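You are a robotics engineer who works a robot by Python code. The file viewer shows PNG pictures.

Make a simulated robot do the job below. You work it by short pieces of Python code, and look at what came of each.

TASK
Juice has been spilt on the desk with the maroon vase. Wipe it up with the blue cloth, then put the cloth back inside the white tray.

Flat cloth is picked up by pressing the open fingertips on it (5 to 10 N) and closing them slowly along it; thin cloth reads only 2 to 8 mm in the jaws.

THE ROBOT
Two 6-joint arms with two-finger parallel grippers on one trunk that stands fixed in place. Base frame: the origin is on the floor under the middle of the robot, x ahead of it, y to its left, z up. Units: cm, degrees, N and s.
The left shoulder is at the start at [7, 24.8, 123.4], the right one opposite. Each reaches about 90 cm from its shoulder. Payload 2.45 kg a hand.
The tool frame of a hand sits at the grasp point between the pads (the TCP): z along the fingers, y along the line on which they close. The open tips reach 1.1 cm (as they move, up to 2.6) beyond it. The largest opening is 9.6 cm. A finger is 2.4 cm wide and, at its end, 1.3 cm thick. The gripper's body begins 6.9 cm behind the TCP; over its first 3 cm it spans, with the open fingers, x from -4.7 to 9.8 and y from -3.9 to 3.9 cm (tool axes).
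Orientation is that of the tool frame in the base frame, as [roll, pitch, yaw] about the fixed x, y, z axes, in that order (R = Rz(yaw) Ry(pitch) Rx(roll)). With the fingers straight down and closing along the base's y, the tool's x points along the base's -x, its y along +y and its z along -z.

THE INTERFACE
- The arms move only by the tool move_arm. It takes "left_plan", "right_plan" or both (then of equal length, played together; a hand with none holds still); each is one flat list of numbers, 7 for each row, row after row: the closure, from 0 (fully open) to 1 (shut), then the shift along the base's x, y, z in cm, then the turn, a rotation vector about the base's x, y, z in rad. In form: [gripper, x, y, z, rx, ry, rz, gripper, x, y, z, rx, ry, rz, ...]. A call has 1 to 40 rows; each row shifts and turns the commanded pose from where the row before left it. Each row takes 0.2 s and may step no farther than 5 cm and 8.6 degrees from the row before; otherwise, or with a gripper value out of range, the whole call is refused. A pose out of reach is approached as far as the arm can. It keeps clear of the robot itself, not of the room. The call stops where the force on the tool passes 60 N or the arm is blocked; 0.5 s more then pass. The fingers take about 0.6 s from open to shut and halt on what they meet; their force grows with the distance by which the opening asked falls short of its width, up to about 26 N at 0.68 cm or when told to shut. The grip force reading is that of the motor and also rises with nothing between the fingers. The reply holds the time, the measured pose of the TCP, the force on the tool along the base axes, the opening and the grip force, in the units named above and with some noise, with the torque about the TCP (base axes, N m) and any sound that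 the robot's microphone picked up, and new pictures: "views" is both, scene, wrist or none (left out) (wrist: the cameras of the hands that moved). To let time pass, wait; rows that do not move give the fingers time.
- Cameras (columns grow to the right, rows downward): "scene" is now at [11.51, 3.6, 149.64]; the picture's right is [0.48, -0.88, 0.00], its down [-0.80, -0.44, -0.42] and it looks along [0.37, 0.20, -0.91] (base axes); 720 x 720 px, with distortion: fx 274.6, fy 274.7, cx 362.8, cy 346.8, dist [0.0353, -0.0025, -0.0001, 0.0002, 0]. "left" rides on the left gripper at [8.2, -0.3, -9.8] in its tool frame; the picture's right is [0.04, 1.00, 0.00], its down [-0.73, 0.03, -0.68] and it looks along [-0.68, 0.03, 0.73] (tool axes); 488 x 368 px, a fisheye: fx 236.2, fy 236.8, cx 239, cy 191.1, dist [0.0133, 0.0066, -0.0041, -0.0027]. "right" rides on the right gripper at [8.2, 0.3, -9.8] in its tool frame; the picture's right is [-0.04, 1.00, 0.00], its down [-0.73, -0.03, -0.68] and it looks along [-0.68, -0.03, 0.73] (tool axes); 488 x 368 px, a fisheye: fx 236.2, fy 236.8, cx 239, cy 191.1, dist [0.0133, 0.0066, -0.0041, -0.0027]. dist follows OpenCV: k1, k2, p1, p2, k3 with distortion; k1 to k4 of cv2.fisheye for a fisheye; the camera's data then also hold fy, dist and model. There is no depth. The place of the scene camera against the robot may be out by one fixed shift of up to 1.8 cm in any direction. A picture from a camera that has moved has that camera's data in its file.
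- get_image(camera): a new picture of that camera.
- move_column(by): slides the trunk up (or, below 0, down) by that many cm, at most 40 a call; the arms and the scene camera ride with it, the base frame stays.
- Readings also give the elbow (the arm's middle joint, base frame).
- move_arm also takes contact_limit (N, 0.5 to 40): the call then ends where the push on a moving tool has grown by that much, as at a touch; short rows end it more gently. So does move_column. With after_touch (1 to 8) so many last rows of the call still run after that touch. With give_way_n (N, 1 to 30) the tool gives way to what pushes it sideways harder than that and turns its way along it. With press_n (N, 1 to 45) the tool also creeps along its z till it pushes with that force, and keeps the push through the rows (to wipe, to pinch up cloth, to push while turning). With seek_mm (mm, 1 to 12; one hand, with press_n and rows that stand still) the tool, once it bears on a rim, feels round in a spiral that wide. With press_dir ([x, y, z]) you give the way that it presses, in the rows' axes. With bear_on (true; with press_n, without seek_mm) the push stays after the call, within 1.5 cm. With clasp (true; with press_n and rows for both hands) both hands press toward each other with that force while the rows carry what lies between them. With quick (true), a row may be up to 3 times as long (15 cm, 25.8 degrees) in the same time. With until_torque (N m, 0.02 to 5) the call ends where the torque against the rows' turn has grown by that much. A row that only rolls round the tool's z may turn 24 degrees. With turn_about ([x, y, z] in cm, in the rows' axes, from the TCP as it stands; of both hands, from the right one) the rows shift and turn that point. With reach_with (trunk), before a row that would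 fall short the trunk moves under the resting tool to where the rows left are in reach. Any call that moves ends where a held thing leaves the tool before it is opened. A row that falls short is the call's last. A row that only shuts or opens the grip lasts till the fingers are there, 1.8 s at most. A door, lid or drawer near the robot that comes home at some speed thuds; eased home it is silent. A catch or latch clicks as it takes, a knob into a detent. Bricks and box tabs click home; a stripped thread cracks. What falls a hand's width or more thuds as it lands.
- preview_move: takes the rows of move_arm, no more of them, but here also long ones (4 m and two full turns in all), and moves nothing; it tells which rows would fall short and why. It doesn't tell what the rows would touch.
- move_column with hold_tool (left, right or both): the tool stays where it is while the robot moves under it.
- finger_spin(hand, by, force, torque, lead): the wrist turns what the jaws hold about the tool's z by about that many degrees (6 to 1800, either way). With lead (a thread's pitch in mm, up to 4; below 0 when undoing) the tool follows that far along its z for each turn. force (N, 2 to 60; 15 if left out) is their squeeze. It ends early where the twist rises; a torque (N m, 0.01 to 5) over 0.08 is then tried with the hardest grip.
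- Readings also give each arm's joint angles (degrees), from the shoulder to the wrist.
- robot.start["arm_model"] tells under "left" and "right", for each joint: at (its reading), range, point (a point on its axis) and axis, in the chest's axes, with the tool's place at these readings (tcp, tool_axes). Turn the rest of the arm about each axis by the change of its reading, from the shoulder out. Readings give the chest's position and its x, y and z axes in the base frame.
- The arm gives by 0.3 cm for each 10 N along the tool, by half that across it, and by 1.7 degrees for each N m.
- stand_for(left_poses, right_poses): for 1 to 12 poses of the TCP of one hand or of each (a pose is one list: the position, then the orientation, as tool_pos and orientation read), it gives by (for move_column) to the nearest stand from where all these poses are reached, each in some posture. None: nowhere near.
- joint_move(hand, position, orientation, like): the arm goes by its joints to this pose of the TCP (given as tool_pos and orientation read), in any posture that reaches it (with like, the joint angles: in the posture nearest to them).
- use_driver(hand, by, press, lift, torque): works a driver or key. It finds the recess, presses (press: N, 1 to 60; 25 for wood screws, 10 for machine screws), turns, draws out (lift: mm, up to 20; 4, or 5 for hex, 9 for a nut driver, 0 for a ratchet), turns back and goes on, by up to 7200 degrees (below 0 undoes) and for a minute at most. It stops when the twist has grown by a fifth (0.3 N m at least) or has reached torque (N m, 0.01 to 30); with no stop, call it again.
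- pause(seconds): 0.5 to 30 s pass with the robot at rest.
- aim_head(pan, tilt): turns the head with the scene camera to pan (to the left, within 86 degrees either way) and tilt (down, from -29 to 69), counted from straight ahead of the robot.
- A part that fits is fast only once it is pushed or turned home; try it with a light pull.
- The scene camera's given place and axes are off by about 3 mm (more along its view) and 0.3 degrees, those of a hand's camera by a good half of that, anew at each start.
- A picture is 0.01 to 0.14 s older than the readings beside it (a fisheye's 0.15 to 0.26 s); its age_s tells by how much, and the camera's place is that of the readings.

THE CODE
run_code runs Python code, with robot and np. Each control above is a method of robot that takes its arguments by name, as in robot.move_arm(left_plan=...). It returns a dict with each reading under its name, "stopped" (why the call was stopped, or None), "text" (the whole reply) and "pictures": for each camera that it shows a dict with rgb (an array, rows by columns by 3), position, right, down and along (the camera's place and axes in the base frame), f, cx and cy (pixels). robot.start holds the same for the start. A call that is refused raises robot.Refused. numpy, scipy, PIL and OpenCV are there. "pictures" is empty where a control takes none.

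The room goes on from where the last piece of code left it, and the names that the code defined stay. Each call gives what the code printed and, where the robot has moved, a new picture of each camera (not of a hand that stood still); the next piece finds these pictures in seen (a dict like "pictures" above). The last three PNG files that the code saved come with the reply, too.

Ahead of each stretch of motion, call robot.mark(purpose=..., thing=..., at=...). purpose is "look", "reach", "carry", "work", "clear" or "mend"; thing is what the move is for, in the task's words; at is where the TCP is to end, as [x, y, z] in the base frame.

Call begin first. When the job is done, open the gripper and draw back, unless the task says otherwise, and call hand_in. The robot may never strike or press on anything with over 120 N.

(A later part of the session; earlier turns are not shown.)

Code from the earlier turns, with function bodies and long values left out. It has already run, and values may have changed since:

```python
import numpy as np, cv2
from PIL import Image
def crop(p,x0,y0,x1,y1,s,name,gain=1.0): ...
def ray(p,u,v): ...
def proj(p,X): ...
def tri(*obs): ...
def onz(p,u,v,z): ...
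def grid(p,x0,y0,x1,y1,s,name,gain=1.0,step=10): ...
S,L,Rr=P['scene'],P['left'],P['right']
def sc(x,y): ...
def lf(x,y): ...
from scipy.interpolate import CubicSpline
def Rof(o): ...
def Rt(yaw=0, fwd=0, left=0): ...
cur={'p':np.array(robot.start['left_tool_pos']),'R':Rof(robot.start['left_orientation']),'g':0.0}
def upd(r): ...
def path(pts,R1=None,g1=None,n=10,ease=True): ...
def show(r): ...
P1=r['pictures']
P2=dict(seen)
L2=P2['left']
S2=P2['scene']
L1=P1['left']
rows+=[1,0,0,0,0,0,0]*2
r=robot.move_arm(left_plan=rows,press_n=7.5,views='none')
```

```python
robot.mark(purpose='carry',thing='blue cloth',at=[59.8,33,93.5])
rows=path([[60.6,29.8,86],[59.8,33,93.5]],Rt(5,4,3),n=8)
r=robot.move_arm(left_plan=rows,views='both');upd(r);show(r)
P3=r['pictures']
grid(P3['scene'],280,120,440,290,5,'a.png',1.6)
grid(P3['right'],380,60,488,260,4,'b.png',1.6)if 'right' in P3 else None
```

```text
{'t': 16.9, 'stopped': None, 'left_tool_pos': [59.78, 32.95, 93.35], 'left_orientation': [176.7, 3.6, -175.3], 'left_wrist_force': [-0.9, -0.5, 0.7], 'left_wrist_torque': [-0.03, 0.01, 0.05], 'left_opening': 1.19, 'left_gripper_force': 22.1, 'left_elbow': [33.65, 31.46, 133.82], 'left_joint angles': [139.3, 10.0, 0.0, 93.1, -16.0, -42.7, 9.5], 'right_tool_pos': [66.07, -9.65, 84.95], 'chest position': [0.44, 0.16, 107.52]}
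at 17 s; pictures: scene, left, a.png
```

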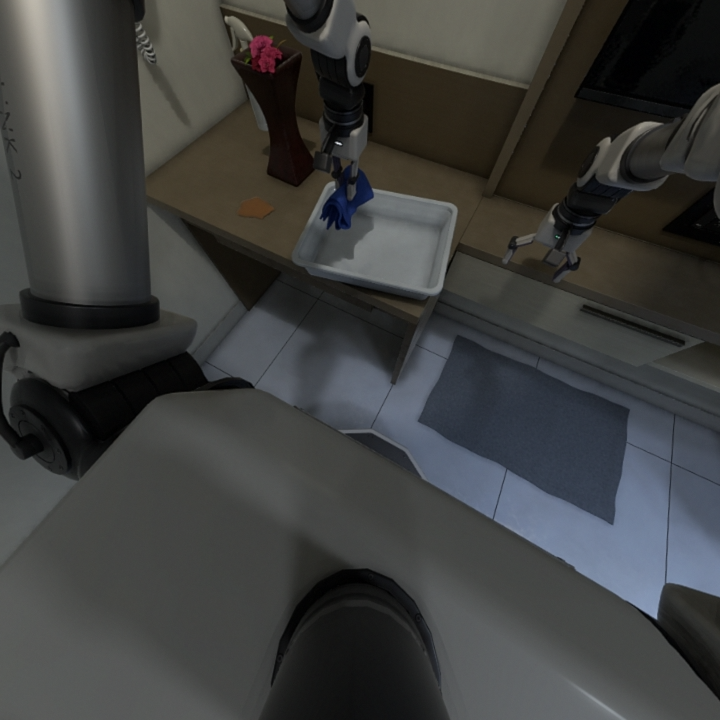

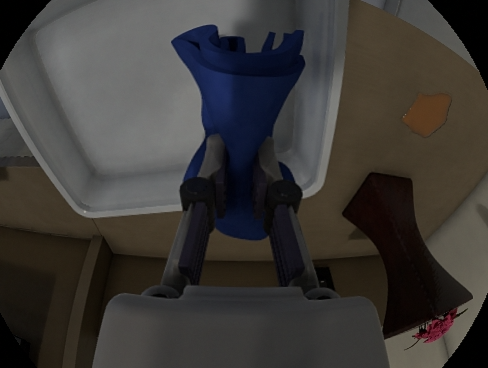

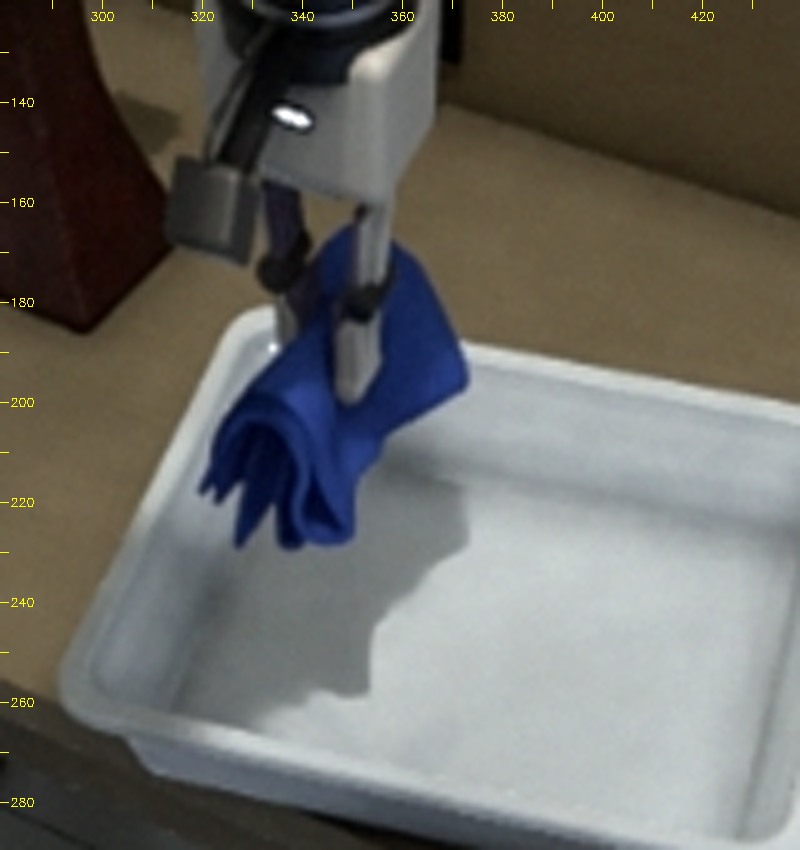

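```python
L3=P3['left'];S3=P3['scene']
zd=76.85
print('vase top FL',tri((L3,473,297),(S3,231.5,62),(S,257,140)),'FR',tri((L3,387,336),(S3,273,73.5)))
print('flower',tri((L3,437,326),(S3,266,62),(S,286,146)))
def spill(p,box=None):
    im=p['rgb'].astype(float);r_,g_,b_=im[...,0],im[...,1],im[...,2]
    m=(r_>1.38*g_)&(g_>1.45*b_)&(r_>60)
    return m
m=spill(L3).astype(np.uint8);cs,_=cv2.findContours(m,cv2.RETR_EXTERNAL,cv2.CHAIN_APPROX_NONE);c=max(cs,key=len)[:,0]
out=np.array([onz(L3,u,v,zd) for u,v in c]);print(out.min(0),out.max(0),out.mean(0));print(out[::8,:2].tolist())
RW=Rt(0,11,8)
rows=path([[58.9,43,93],[58.6,52.5,89.5],[58.6,55.5,83.5]],RW,n=11)
print(robot.preview_move(left_plan=rows+[1,0,0,-4,0,0,0, 1,0,16.5,0,0,0,0, 1,3.5,-1.5,0,0,0,0, 1,0,-15,0,0,0,0])['text'])
```

```text
vase top FL (array([ 73.44,  71.59, 101.49]), [0.22, 0.08, 0.15]) FR (array([ 74.72,  56.26, 102.  ]), [3.58, 3.58])
flower (array([ 74.12,  61.43, 102.9 ]), [0.73, 0.37, 0.58])
[54.97 58.63 76.85] [62.95 68.05 76.85] [58.86918033 63.36811475 76.85      ]
[[55.35, 63.49], [56.19, 61.96], [56.56, 60.21], [57.58, 59.7], [59.09, 59.3], [60.61, 58.92], [61.71, 59.65], [62.53, 61.95], [62.65, 64.16], [62.45, 66.0], [60.75, 66.98], [59.28, 67.9], [57.82, 67.27], [56.33, 66.95], [55.03, 66.18], [55.35, 64.06]]
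every row is in reach
at 17 s; pictures: scene
```

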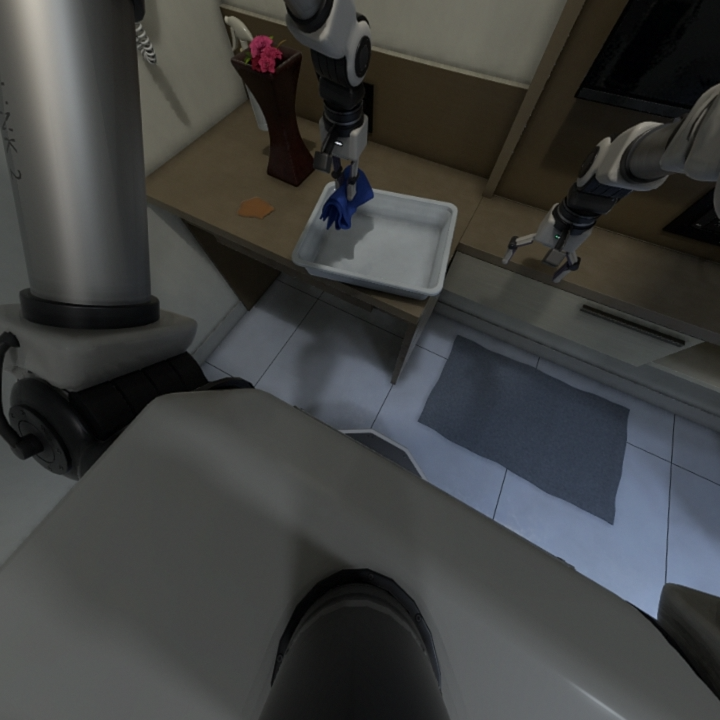

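```python
robot.mark(purpose='carry',thing='blue cloth',at=[58.8,55,79.7])
RW=Rt(0,10,7)
rows=path([[59.1,43,93.2],[58.8,52,89.8],[58.8,55,83]],RW,n=11)
r=robot.move_arm(left_plan=rows,views='both');upd(r);show(r);P4=r['pictures']
rows=[1,0,0,-0.5,0,0,0]*3+[1,0,0,-0.35,0,0,0]*8
r=robot.move_arm(left_plan=rows,contact_limit=4,views='both');upd(r);show(r);P5=r['pictures']
grid(P5['scene'],200,110,360,270,5,'a.png',1.6)
```

```text
{'t': 20.0, 'stopped': None, 'left_tool_pos': [58.94, 54.86, 82.82], 'left_orientation': [173.3, 10.3, -179.6], 'left_wrist_force': [-0.2, -0.5, 0.4], 'left_wrist_torque': [-0.06, 0.0, 0.09], 'left_opening': 1.19, 'left_gripper_force': 21.6, 'left_elbow': [31.63, 48.4, 124.04], 'left_joint angles': [129.7, 38.9, 0.0, 84.0, -45.5, -33.8, 3.9], 'right_tool_pos': [66.06, -9.67, 84.95], 'chest position': [0.56, 0.25, 107.51]}
{'t': 22.4, 'stopped': "stopped in row 9 (left hand): the force on the tool changed by as much as was asked; the commanded pose now lies on the row's line, as far along as the tool got", 'left_tool_pos': [58.87, 54.96, 79.93], 'left_orientation': [173.3, 10.2, -179.6], 'left_wrist_force': [-0.4, -1.0, 1.8], 'left_wrist_torque': [-0.04, 0.0, 0.12], 'left_opening': 1.19, 'left_gripper_force': 21.4, 'left_elbow': [32.65, 48.27, 122.28], 'left_joint angles': [125.6, 38.5, 0.0, 83.1, -44.4, -30.6, 3.5], 'right_tool_pos': [66.05, -9.66, 84.95], 'chest position': [0.54, 0.23, 107.51]}
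at 22 s; pictures: scene, left, a.png
```

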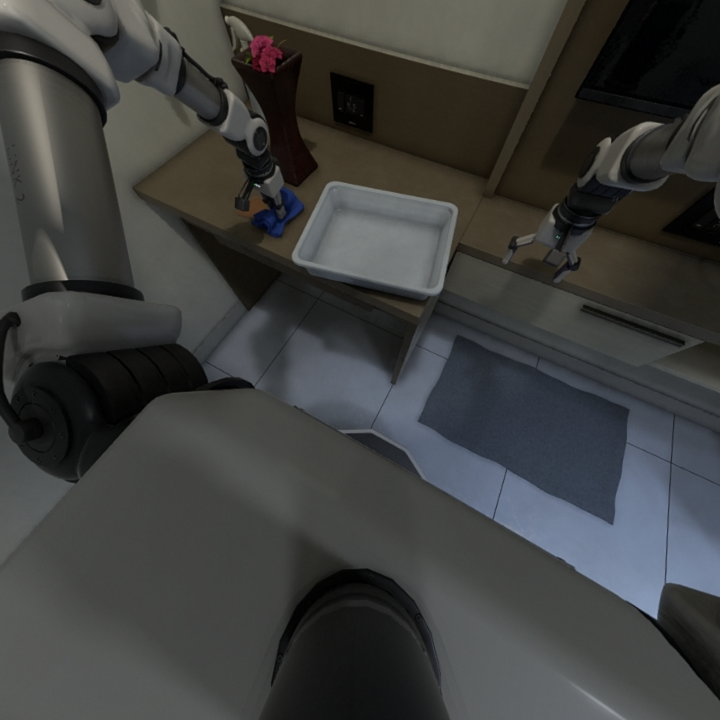

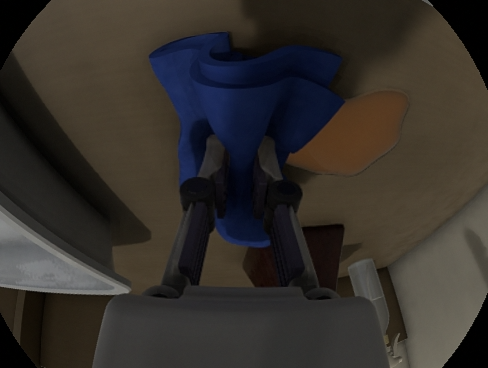

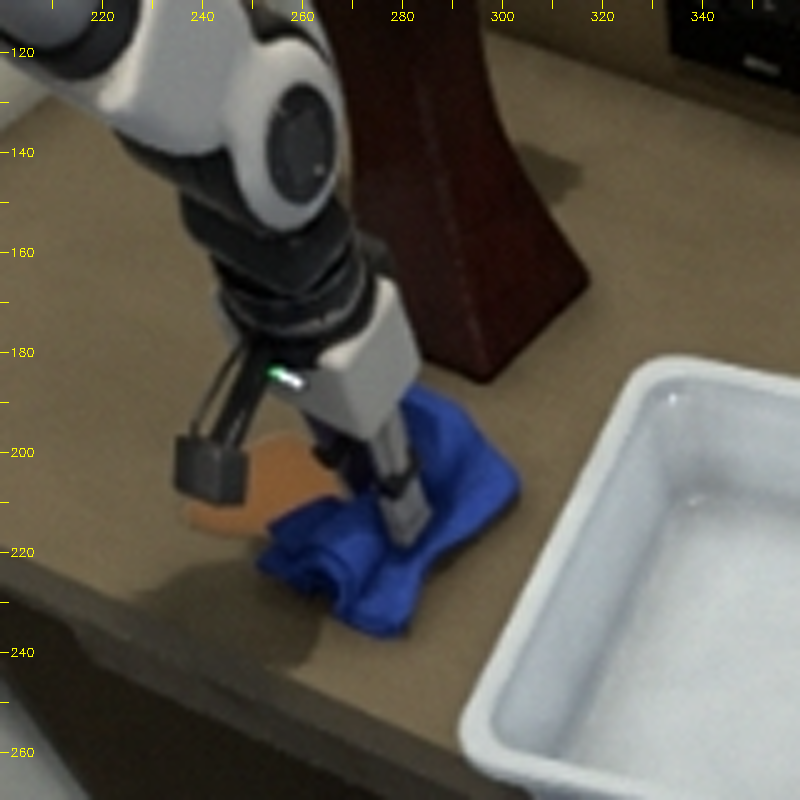

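```python
robot.mark(purpose='work',thing='spilt juice',at=[58.8,71.5,79.7])
rows=[1,0,0,0,0,0,0]*2+path([[58.8,71.5,cur['p'][2]]],n=20)
r=robot.move_arm(left_plan=rows,press_n=6,press_dir=[0,0,-1],views='both');upd(r);print(r['text']);P6=r['pictures']
grid(P6['scene'],170,110,330,270,5,'a.png',1.6)
grid(P6['left'],0,0,488,300,2,'b.png',1.8,20)
```

```text
t: 27.2
left_tool_pos: [58.97, 71.52, 79.77]
left_orientation: [173.2, 10.5, 180.0]
left_wrist_force: [0.0, -3.7, 6.1]
left_wrist_torque: [-0.2, 0.02, 0.06]
left_opening: 1.19
left_gripper_force: 21.6
left_joint angles: [110.7, 46.3, 0.0, 47.0, -16.6, -46.2, -35.0]
left_elbow: [32.45, 51.97, 113.95]
right_tool_pos: [66.04, -9.69, 84.97]
right_orientation: [-179.9, -0.1, 179.9]
right_wrist_force: [-0.3, 0.5, -0.7]
right_wrist_torque: [-0.03, 0.02, -0.02]
right_opening: 9.6
right_gripper_force: 0.0
right_joint angles: [120.1, -16.8, 0.0, 68.0, 10.6, -51.4, 8.0]
right_elbow: [39.82, -14.01, 122.79]
left joints allow a turn about the tool's z of: [130.0, -200.0]
trunk travel left (down, up): [-56.0, 28.0]
chest position: [0.35, 0.11, 107.63]
chest axes: [[1.0, 0.0, -0.0039], [0.0, 1.0, -0.0013], [0.0039, 0.0013, 1.0]]
head pan, tilt: [28.6, 65.1]
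at 27 s; pictures: scene, left, a.png, b.png
```

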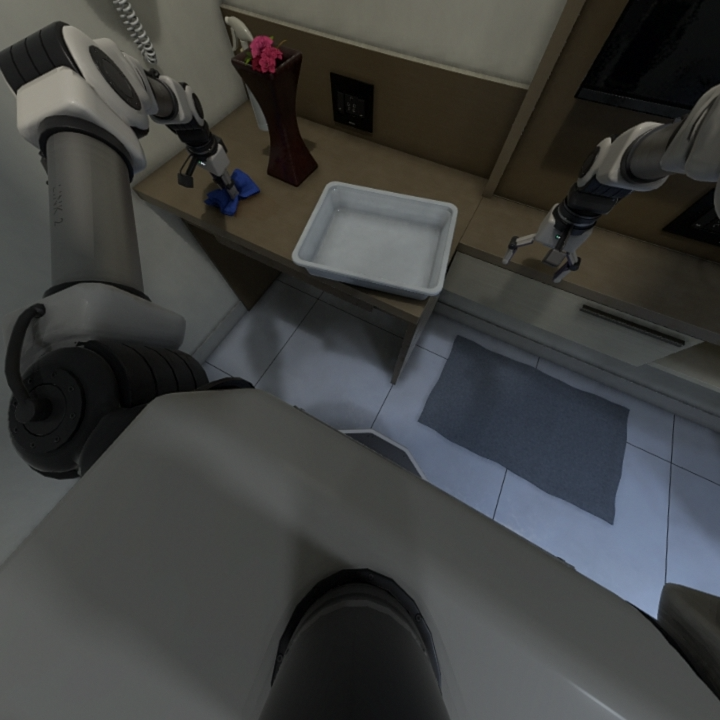

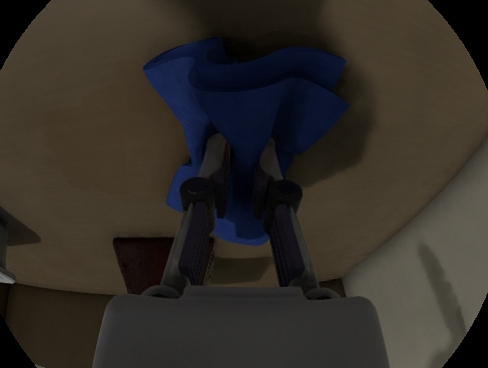

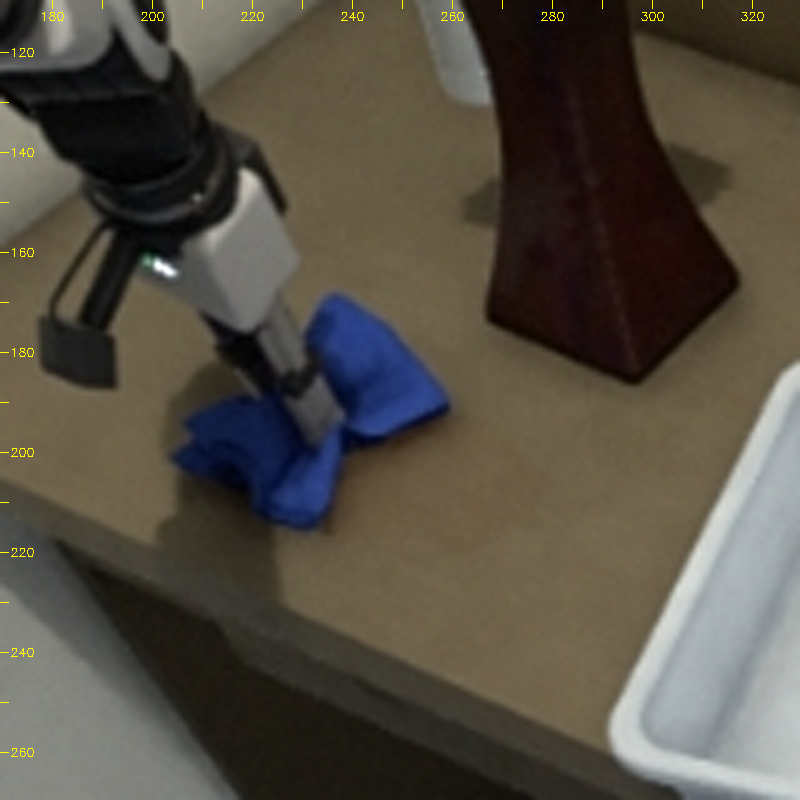

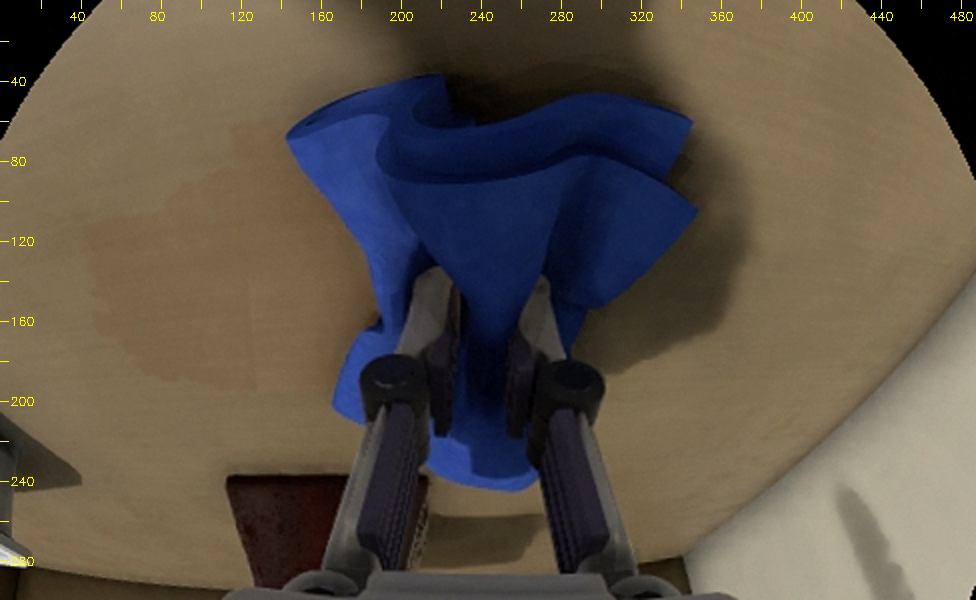

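```python
def topview(p,x0=46,x1=74,y0=44,y1=84,s=20,z=76.85):
    xs=np.arange(x1,x0,-1/s);ys=np.arange(y1,y0,-1/s)
    X,Y=np.meshgrid(xs,ys,indexing='ij')
    d=np.stack([X,Y,np.full_like(X,z)],-1)-p['position']
    c0,c1,c2=d@p['right'],d@p['down'],d@p['along'];k=p['dist']
    if p['model']=='fisheye':
        r_=np.hypot(c0,c1);th=np.arctan2(r_,c2);td=th*(1+k[0]*th**2+k[1]*th**4+k[2]*th**6+k[3]*th**8)
        u=p['cx']+p['f']*td*c0/r_;v=p['cy']+p['fy']*td*c1/r_
    else:
        x,y=c0/c2,c1/c2;r2=x*x+y*y;f=1+k[0]*r2+k[1]*r2*r2
        u=p['cx']+p['f']*x*f;v=p['cy']+p['fy']*y*f
    im=cv2.remap(p['rgb'],u.astype(np.float32),v.astype(np.float32),cv2.INTER_LINEAR)
    f=cv2.GaussianBlur(im.astype(np.float32),(0,0),3)+1
    q=np.log(f[...,0]/f[...,1]); med=np.median(q[(q>0.05)&(q<0.4)])
    h=np.clip((q-med)/0.12*128+100,0,255).astype(np.uint8)
    o=np.concatenate([np.clip(im*1.8,0,255).astype(np.uint8),np.stack([h]*3,-1)],0).copy()
    for off in (0,len(xs)):
        for x in range(x0+2,x1,4): cv2.putText(o,str(x),(2,int((x1-x)*s)+off+4),0,0.45,(255,255,0),1)
        for y in range(y0+2,y1,4): cv2.putText(o,str(y),(int((y1-y)*s)-8,off+12),0,0.45,(255,255,0),1)
    return o
Image.fromarray(topview(P6['left'])).save('a.png')
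Image.fromarray(topview(P6['scene'])).save('b.png')
```

```text
at 27 s; pictures: a.png, b.png
```

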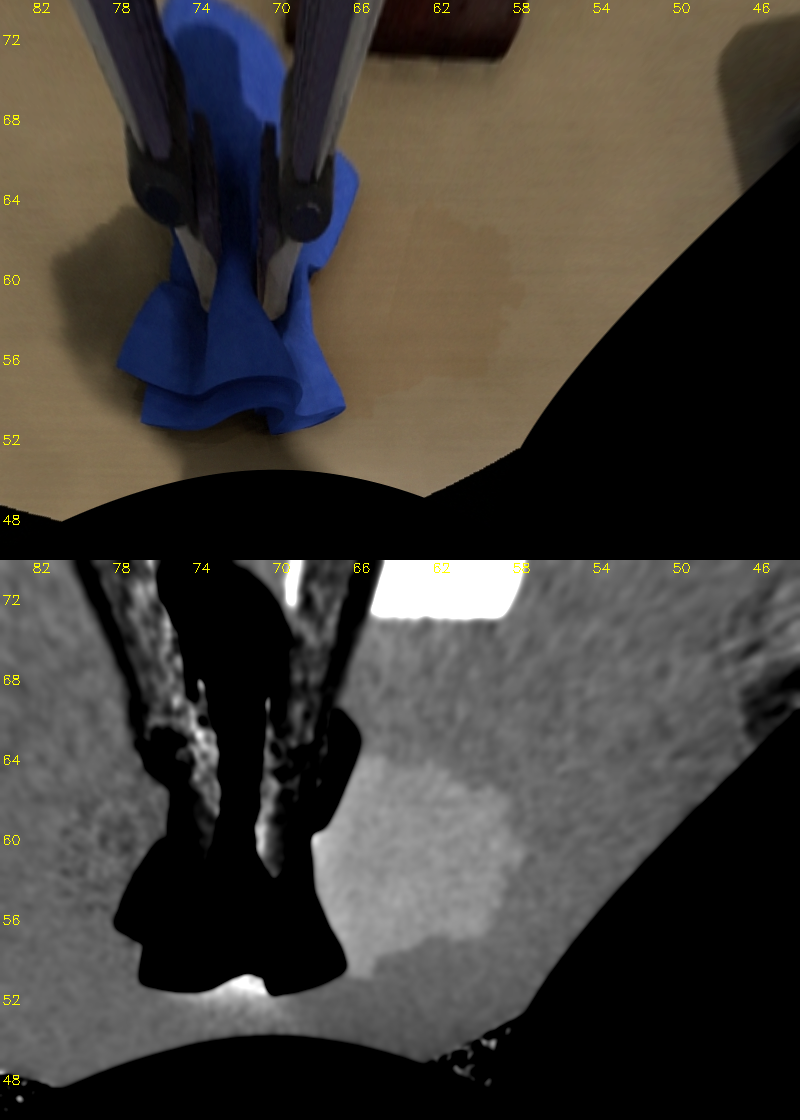

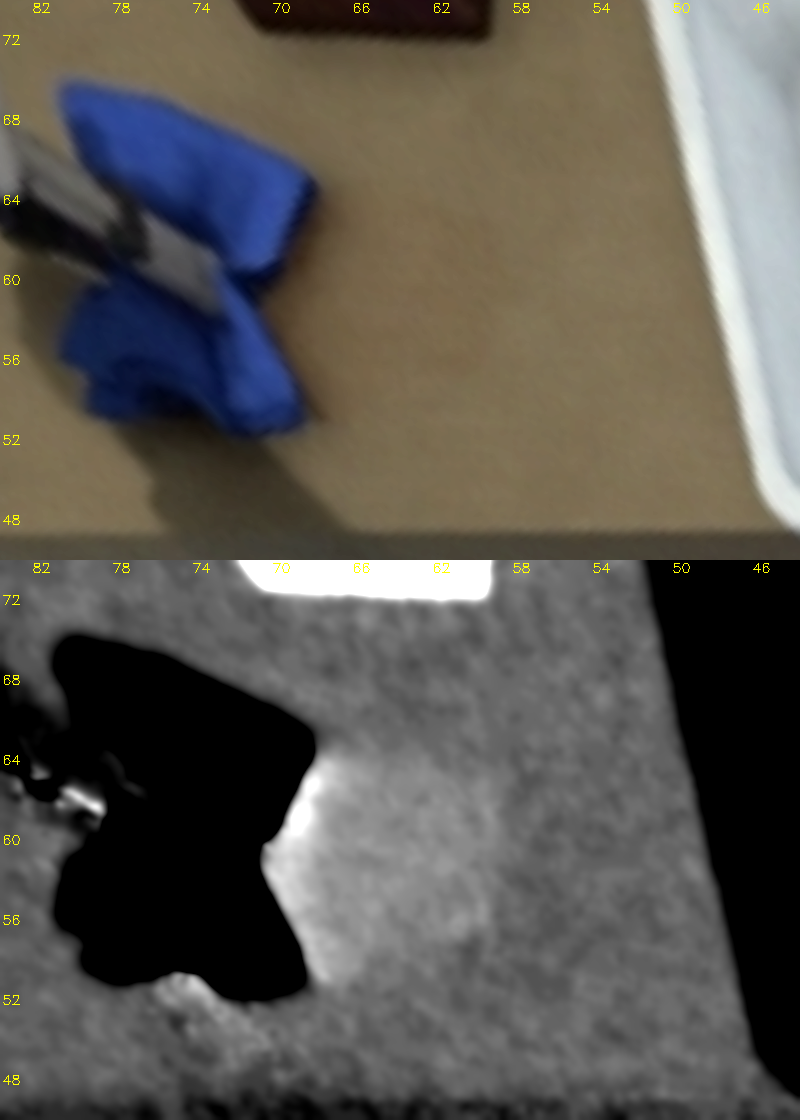

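```python
robot.mark(purpose='work',thing='spilt juice',at=[58.8,54,79.7])
rows=path([[58.8,54,cur['p'][2]]],n=20)
r=robot.move_arm(left_plan=rows,press_n=7,press_dir=[0,0,-1],views='both');upd(r);show(r);P7=r['pictures']
Image.fromarray(topview(P7['left'])).save('a.png')
Image.fromarray(topview(P7['scene'])).save('b.png')
```

```text
{'t': 31.7, 'stopped': None, 'left_tool_pos': [58.73, 54.36, 79.72], 'left_orientation': [172.8, 10.4, 179.9], 'left_wrist_force': [0.4, 4.1, 7.2], 'left_wrist_torque': [0.08, 0.01, 0.06], 'left_opening': 1.19, 'left_gripper_force': 21.6, 'left_elbow': [33.0, 47.77, 122.49], 'left_joint angles': [125.7, 37.7, 0.0, 84.9, -47.0, -29.2, 6.5], 'right_tool_pos': [66.03, -9.66, 84.97], 'chest position': [0.34, 0.16, 107.63]}
at 32 s; pictures: scene, left, a.png, b.png
```

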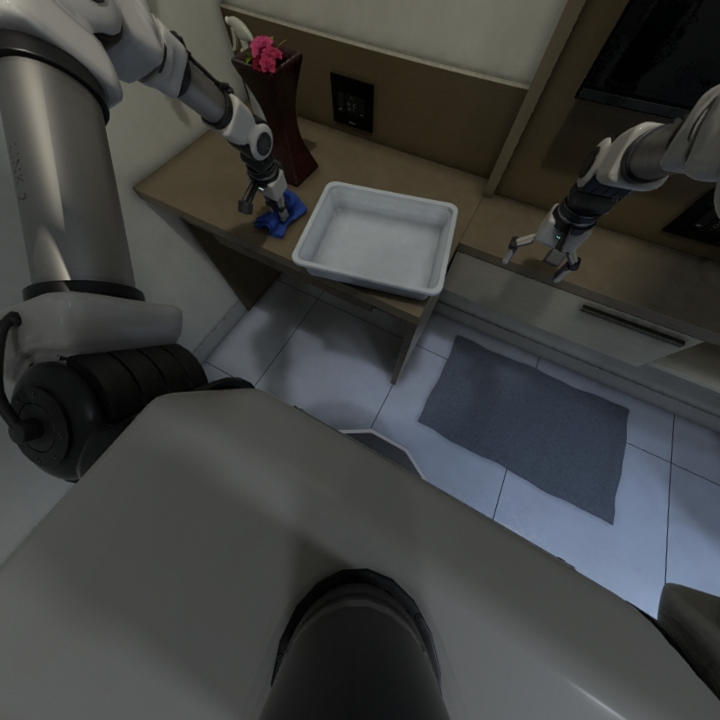

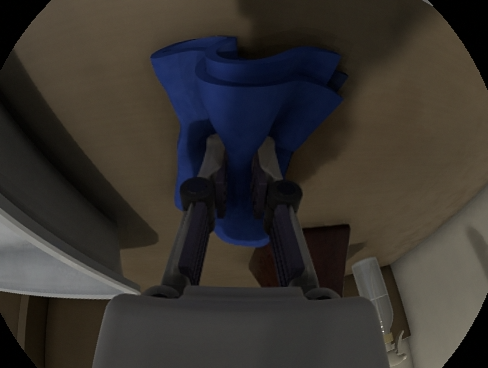

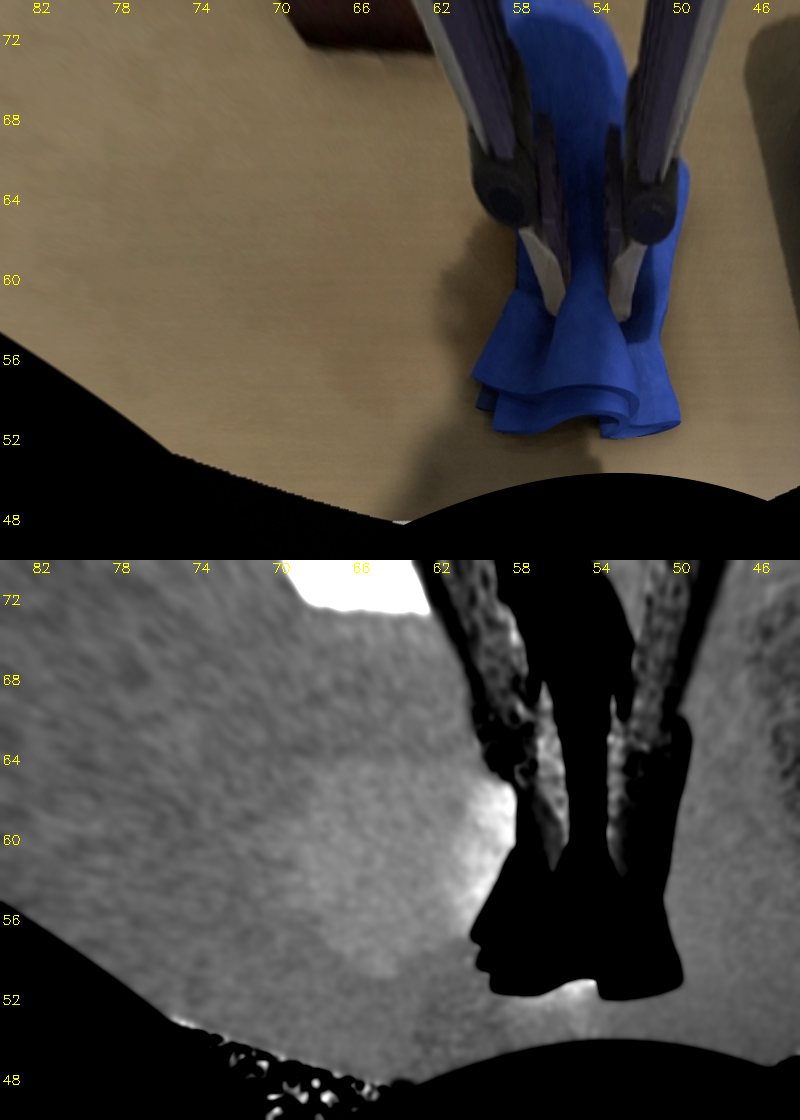

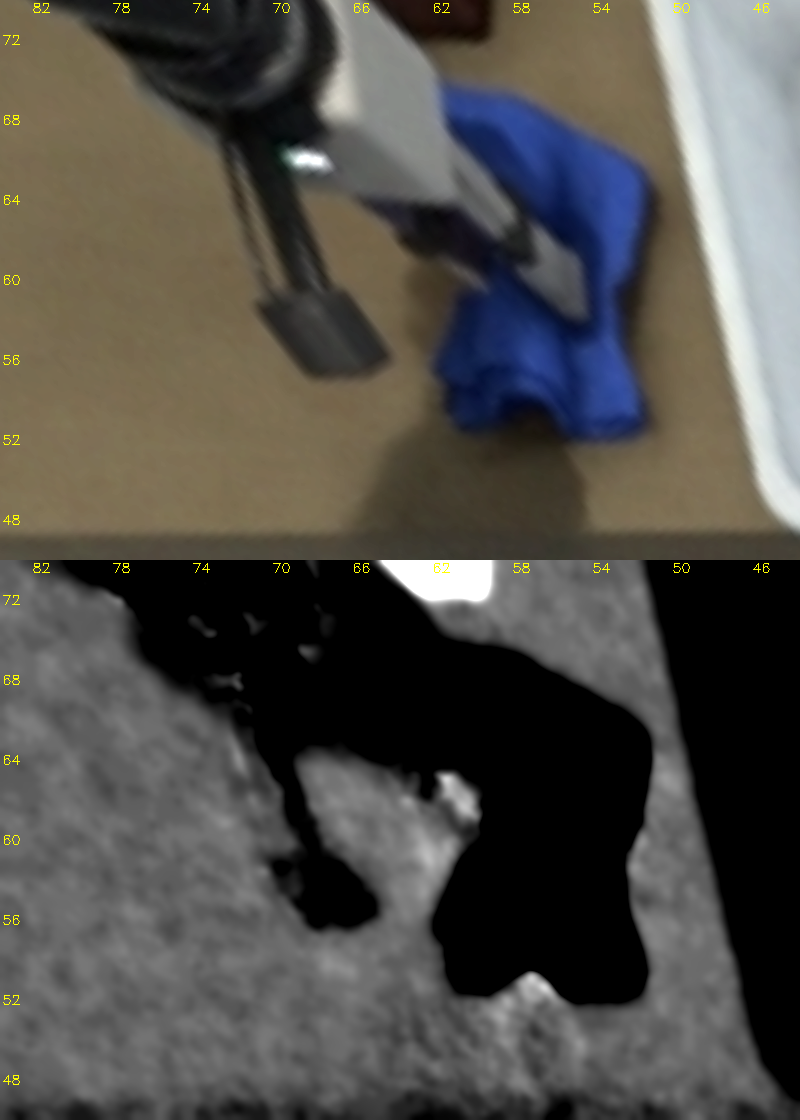

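```python
def samp(p,x0,x1,y0,y1):
    v=[]
    for x in np.arange(x0,x1,.25):
        for y in np.arange(y0,y1,.25):
            u,w=proj(p,[x,y,76.85]);v.append(p['rgb'][int(round(w)),int(round(u))])
    m=np.mean(v,0);return m.round(1),round(float(np.log(m[0]/m[1])),4),round(float(np.log(m[1]/m[2])),4)
for n,p in [('before',P5['left']),('1',P6['left']),('2',P7['left'])]:
    print(n,'in',samp(p,57,62,63.5,65.5),'out far',samp(p,65.5,68,63,65),'out near',samp(p,50.5,52.3,64.5,66))
```

```text
before in (array([101.3,  68.8,  40.5]), 0.3872, 0.5305) out far (array([82. , 70.5, 52.3]), 0.1509, 0.2999) out near (array([80.1, 69.3, 52.3]), 0.1444, 0.2817)
1 in (array([68.5, 56.3, 40.7]), 0.1952, 0.3261) out far (array([67.2, 57.4, 42.2]), 0.1592, 0.307) out near (array([74.3, 64.5, 49.9]), 0.1411, 0.2563)
2 in (array([66.6, 55.9, 41. ]), 0.1751, 0.3093) out far (array([67.1, 57.5, 42.3]), 0.1548, 0.3069) out near (array([68.7, 59.3, 44.3]), 0.1477, 0.2921)
at 32 s; pictures: none, as the robot has not moved
```

```python
robot.mark(purpose='work',thing='spilt juice',at=[60,54.5,79.7])
z=cur['p'][2]
def poly(pts,n):
    pts=np.array([cur['p']]+[np.array(p,float) for p in pts])
    s=np.r_[0,np.cumsum(np.linalg.norm(np.diff(pts,axis=0),axis=1))];s/=s[-1]
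    cs=CubicSpline(s,pts,bc_type='natural')
    w=np.ones(n);w[[0,-1]]=0.4;w[[1,-2]]=0.75;t=np.r_[0,np.cumsum(w)]/w.sum()
    X=cs(t);rows=[]
    for i in range(n): rows+=[1.0]+list(map(float,X[i+1]-X[i]))+[0,0,0]
    return rows,X
rows,X=poly([[57.4,59,z],[57,64,z],[57.1,69,z],[58.6,71.6,z],[60.3,69,z],[60.6,64,z],[60.5,59,z],[60,54.5,z]],40)
print(X.min(0),X.max(0),robot.preview_move(left_plan=rows)['text'])
r=robot.move_arm(left_plan=rows,press_n=8,press_dir=[0,0,-1],views='both');upd(r);show(r);P8=r['pictures']
p=P8['left'];print('in',samp(p,57,62,63.5,65.5),'out far',samp(p,65.5,68,63,65),'out near',samp(p,51,52.6,64.5,66))
Image.fromarray(topview(P8['left'])).save('a.png')
```

```text
[56.81787815 54.36       79.72      ] [60.70068812 71.59237677 79.72      ] every row is in reach
{'t': 40.1, 'stopped': None, 'left_tool_pos': [60.12, 54.33, 79.8], 'left_orientation': [172.6, 10.6, 180.0], 'left_wrist_force': [0.6, 4.5, 8.8], 'left_wrist_torque': [0.14, 0.02, 0.07], 'left_opening': 1.19, 'left_gripper_force': 21.4, 'left_elbow': [34.0, 46.81, 121.74], 'left_joint angles': [123.7, 36.2, 0.0, 81.5, -42.0, -29.7, 2.6], 'right_tool_pos': [65.99, -9.58, 85.03], 'chest position': [0.33, 0.14, 107.63]}
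in (array([74.6, 63.8, 47.6]), 0.1568, 0.2921) out far (array([74.1, 63.6, 47. ]), 0.1526, 0.3024) out near (array([77. , 66.6, 49.8]), 0.1458, 0.2899)
at 40 s; pictures: scene, left, a.png
```

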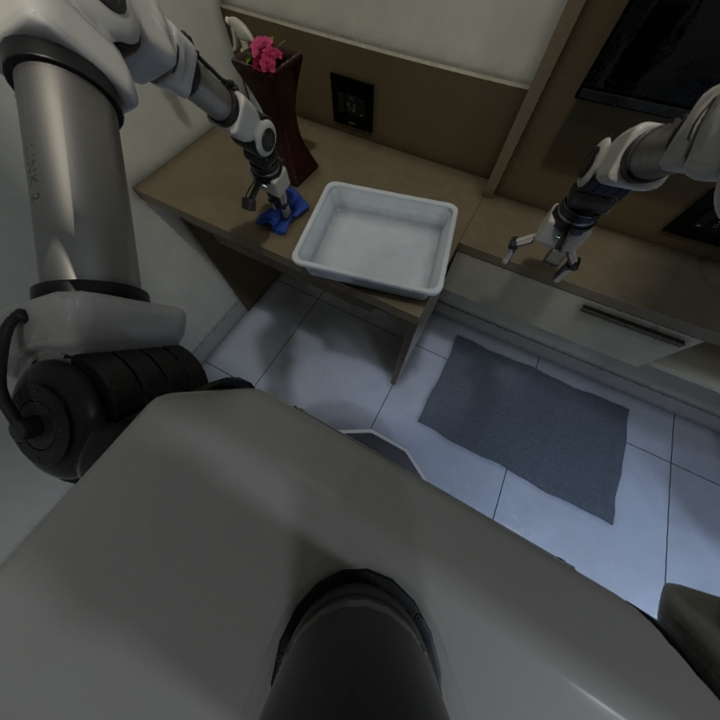

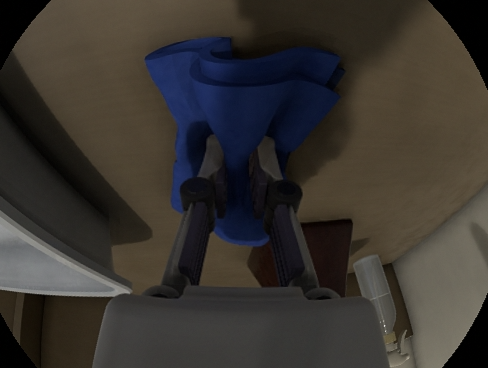

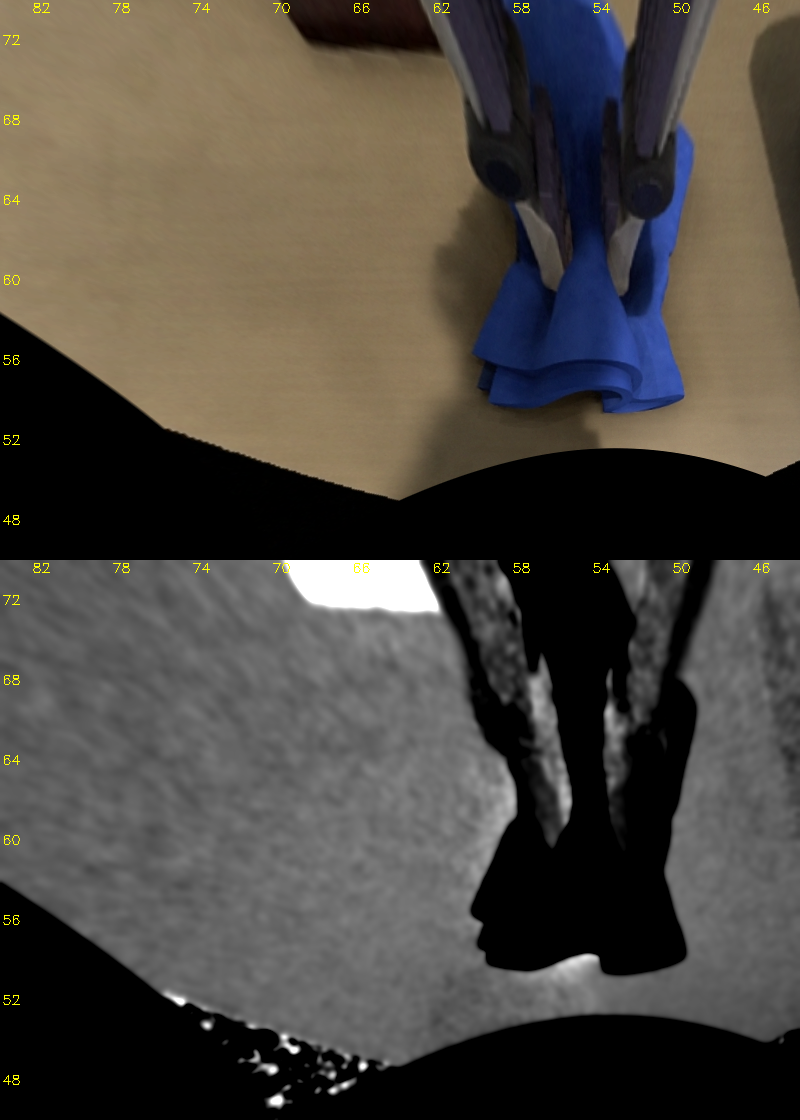

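```python
robot.mark(purpose='carry',thing='blue cloth',at=[61,30,91])
rows=path([[60.1,53.5,86],[60.3,48,92.3],[60.7,39,93.3],[61,31,90.5]],Rt(8),n=14)
X=cur['p']+np.cumsum(np.array(rows).reshape(-1,7)[:,1:4],0);print(X.round(1))
r=robot.move_arm(left_plan=rows,views='both');upd(r);show(r);P9=r['pictures']
Image.fromarray(topview(P9['left'])).save('a.png')
Image.fromarray(topview(P9['scene'])).save('b.png')
```

```text
[[60.1 54.3 81. ]
 [60.1 54.2 82.7]
 [60.1 53.8 84.8]
 [60.1 53.  87.2]
 [60.2 51.5 89.5]
 [60.2 49.3 91.5]
 [60.4 46.6 92.9]
 [60.5 43.7 93.5]
 [60.6 40.8 93.5]
 [60.7 38.  93.1]
 [60.8 35.7 92.4]
 [60.9 33.7 91.6]
 [61.  32.1 91. ]
 [61.  31.  90.5]]
{'t': 43.7, 'stopped': None, 'left_tool_pos': [60.82, 31.03, 89.95], 'left_orientation': [-179.6, -0.7, -172.0], 'left_wrist_force': [-0.2, -0.4, 0.9], 'left_wrist_torque': [0.1, 0.01, -0.05], 'left_opening': 1.19, 'left_gripper_force': 21.9, 'left_elbow': [36.47, 30.37, 130.6], 'left_joint angles': [133.1, 8.4, 0.0, 87.8, -7.5, -45.6, 7.1], 'right_tool_pos': [66.0, -9.68, 85.09], 'chest position': [0.6, 0.01, 107.5]}
at 44 s; pictures: scene, left, a.png, b.png
```

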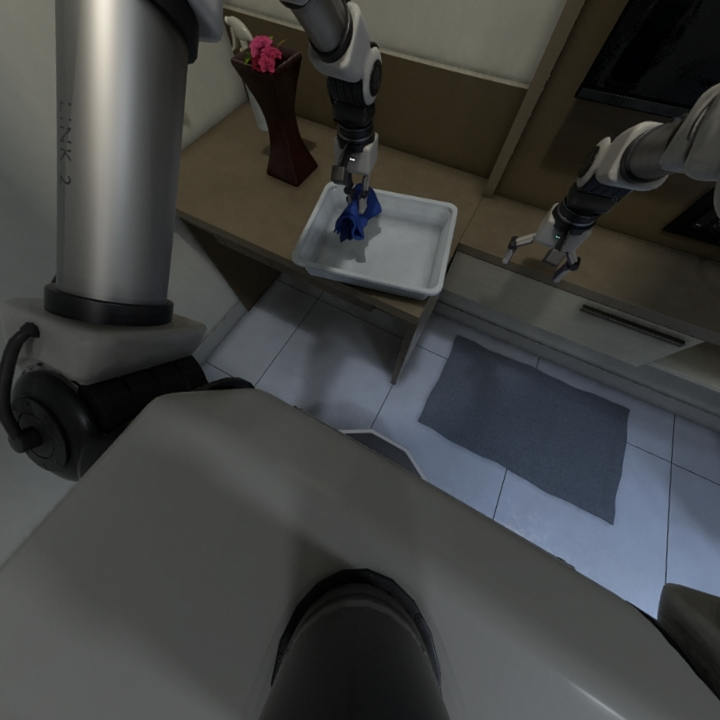

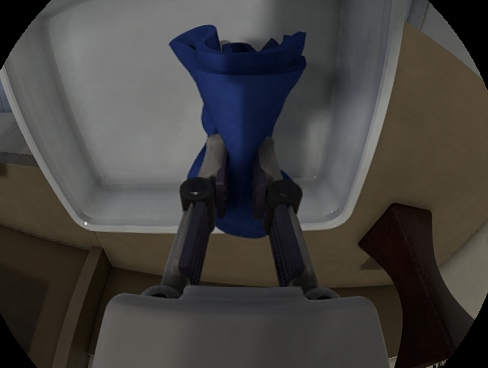

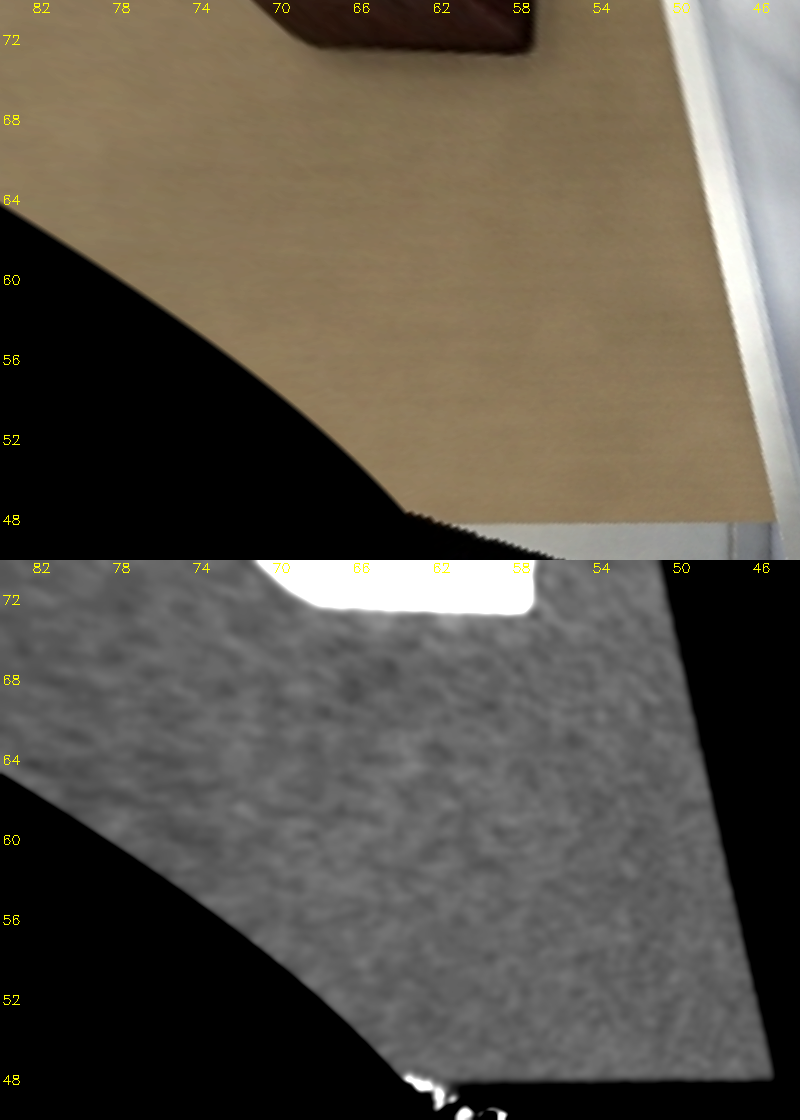

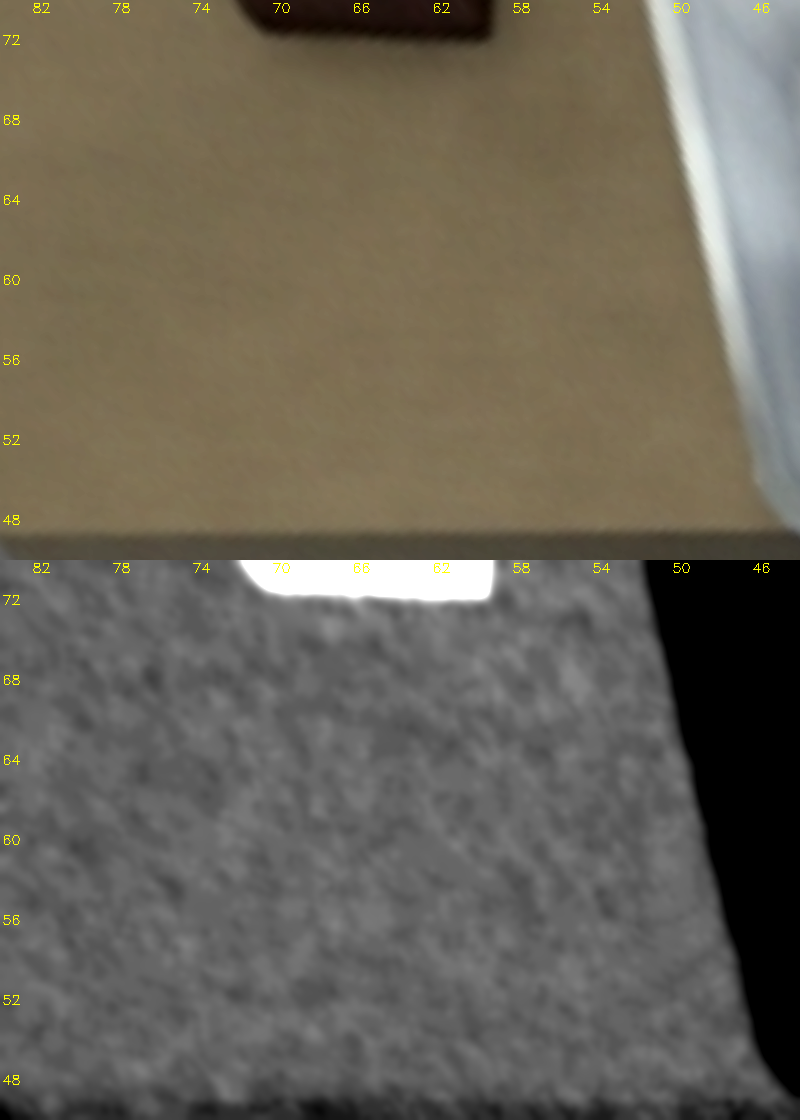

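```python
robot.mark(purpose='carry',thing='blue cloth',at=[60.9,29.3,80.2])
rows=path([[60.9,29.6,85],[60.9,29.3,80.3]],Rt(7),n=9)
r=robot.move_arm(left_plan=rows,views='none');upd(r);show(r)
robot.mark(purpose='clear',thing='blue cloth',at=[58,29.5,96])
rows=[]
for g in (0.8,0.65,0.5,0.35,0.2): rows+=[g,0,0,0,0,0,0]
cur['g']=0.2
rows+=path([[60.7,29.3,87],[58,29.5,96]],g1=0.0,n=8)
r=robot.move_arm(left_plan=rows,views='both');cur['g']=0;upd(r);show(r);P10=r['pictures']
grid(P10['scene'],170,20,470,310,3,'a.png',1.6)
```

```text
{'t': 45.9, 'stopped': None, 'left_tool_pos': [60.86, 29.1, 80.51], 'left_orientation': [-179.8, 0.3, -172.7], 'left_wrist_force': [-0.3, -0.5, 1.9], 'left_wrist_torque': [0.08, -0.01, -0.06], 'left_opening': 1.19, 'left_gripper_force': 21.8, 'left_elbow': [40.11, 28.84, 125.46], 'left_joint angles': [122.9, 5.9, 0.0, 88.2, -5.4, -34.2, 6.8], 'right_tool_pos': [65.97, -9.71, 85.1], 'chest position': [0.57, -0.03, 107.51]}
{'t': 54.9, 'stopped': None, 'left_tool_pos': [57.91, 29.61, 95.8], 'left_orientation': [-179.8, 0.2, -172.8], 'left_wrist_force': [-0.4, 0.5, -0.4], 'left_wrist_torque': [0.0, 0.01, 0.02], 'left_opening': 9.59, 'left_gripper_force': 0.1, 'left_elbow': [32.03, 29.45, 135.28], 'left_joint angles': [142.6, 6.9, 0.0, 94.5, -7.3, -47.6, 7.9], 'right_tool_pos': [65.99, -9.69, 85.09], 'chest position': [0.56, 0.0, 107.5]}
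at 55 s; pictures: scene, left, a.png
```

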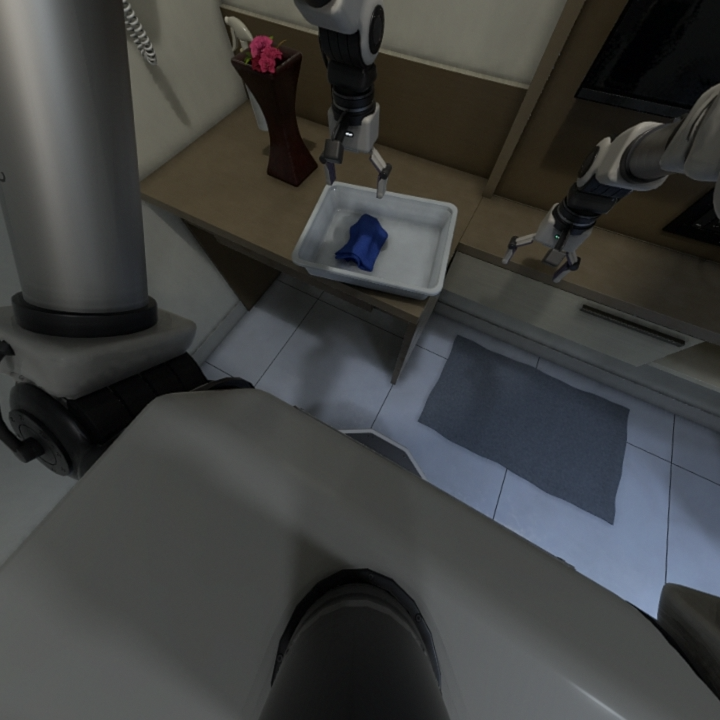

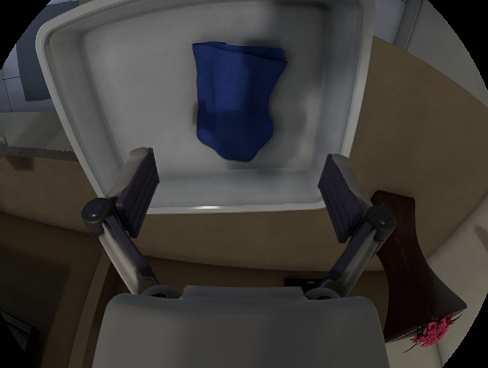

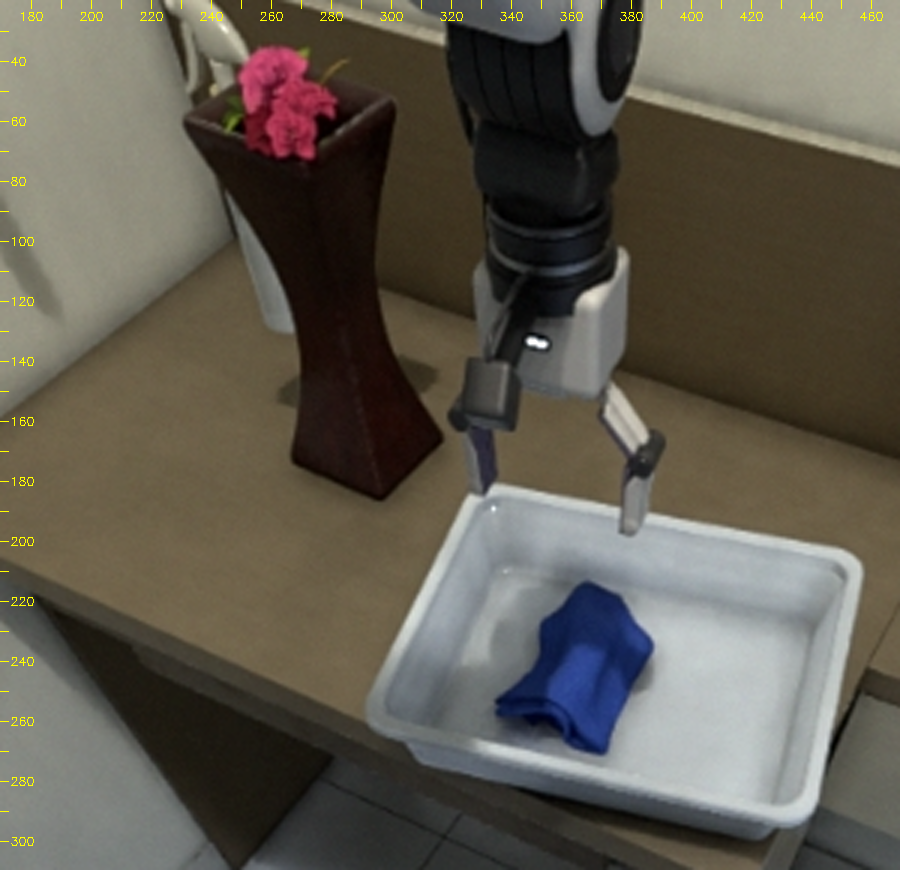

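Request:
hand_in()

```text
Handed in.
```

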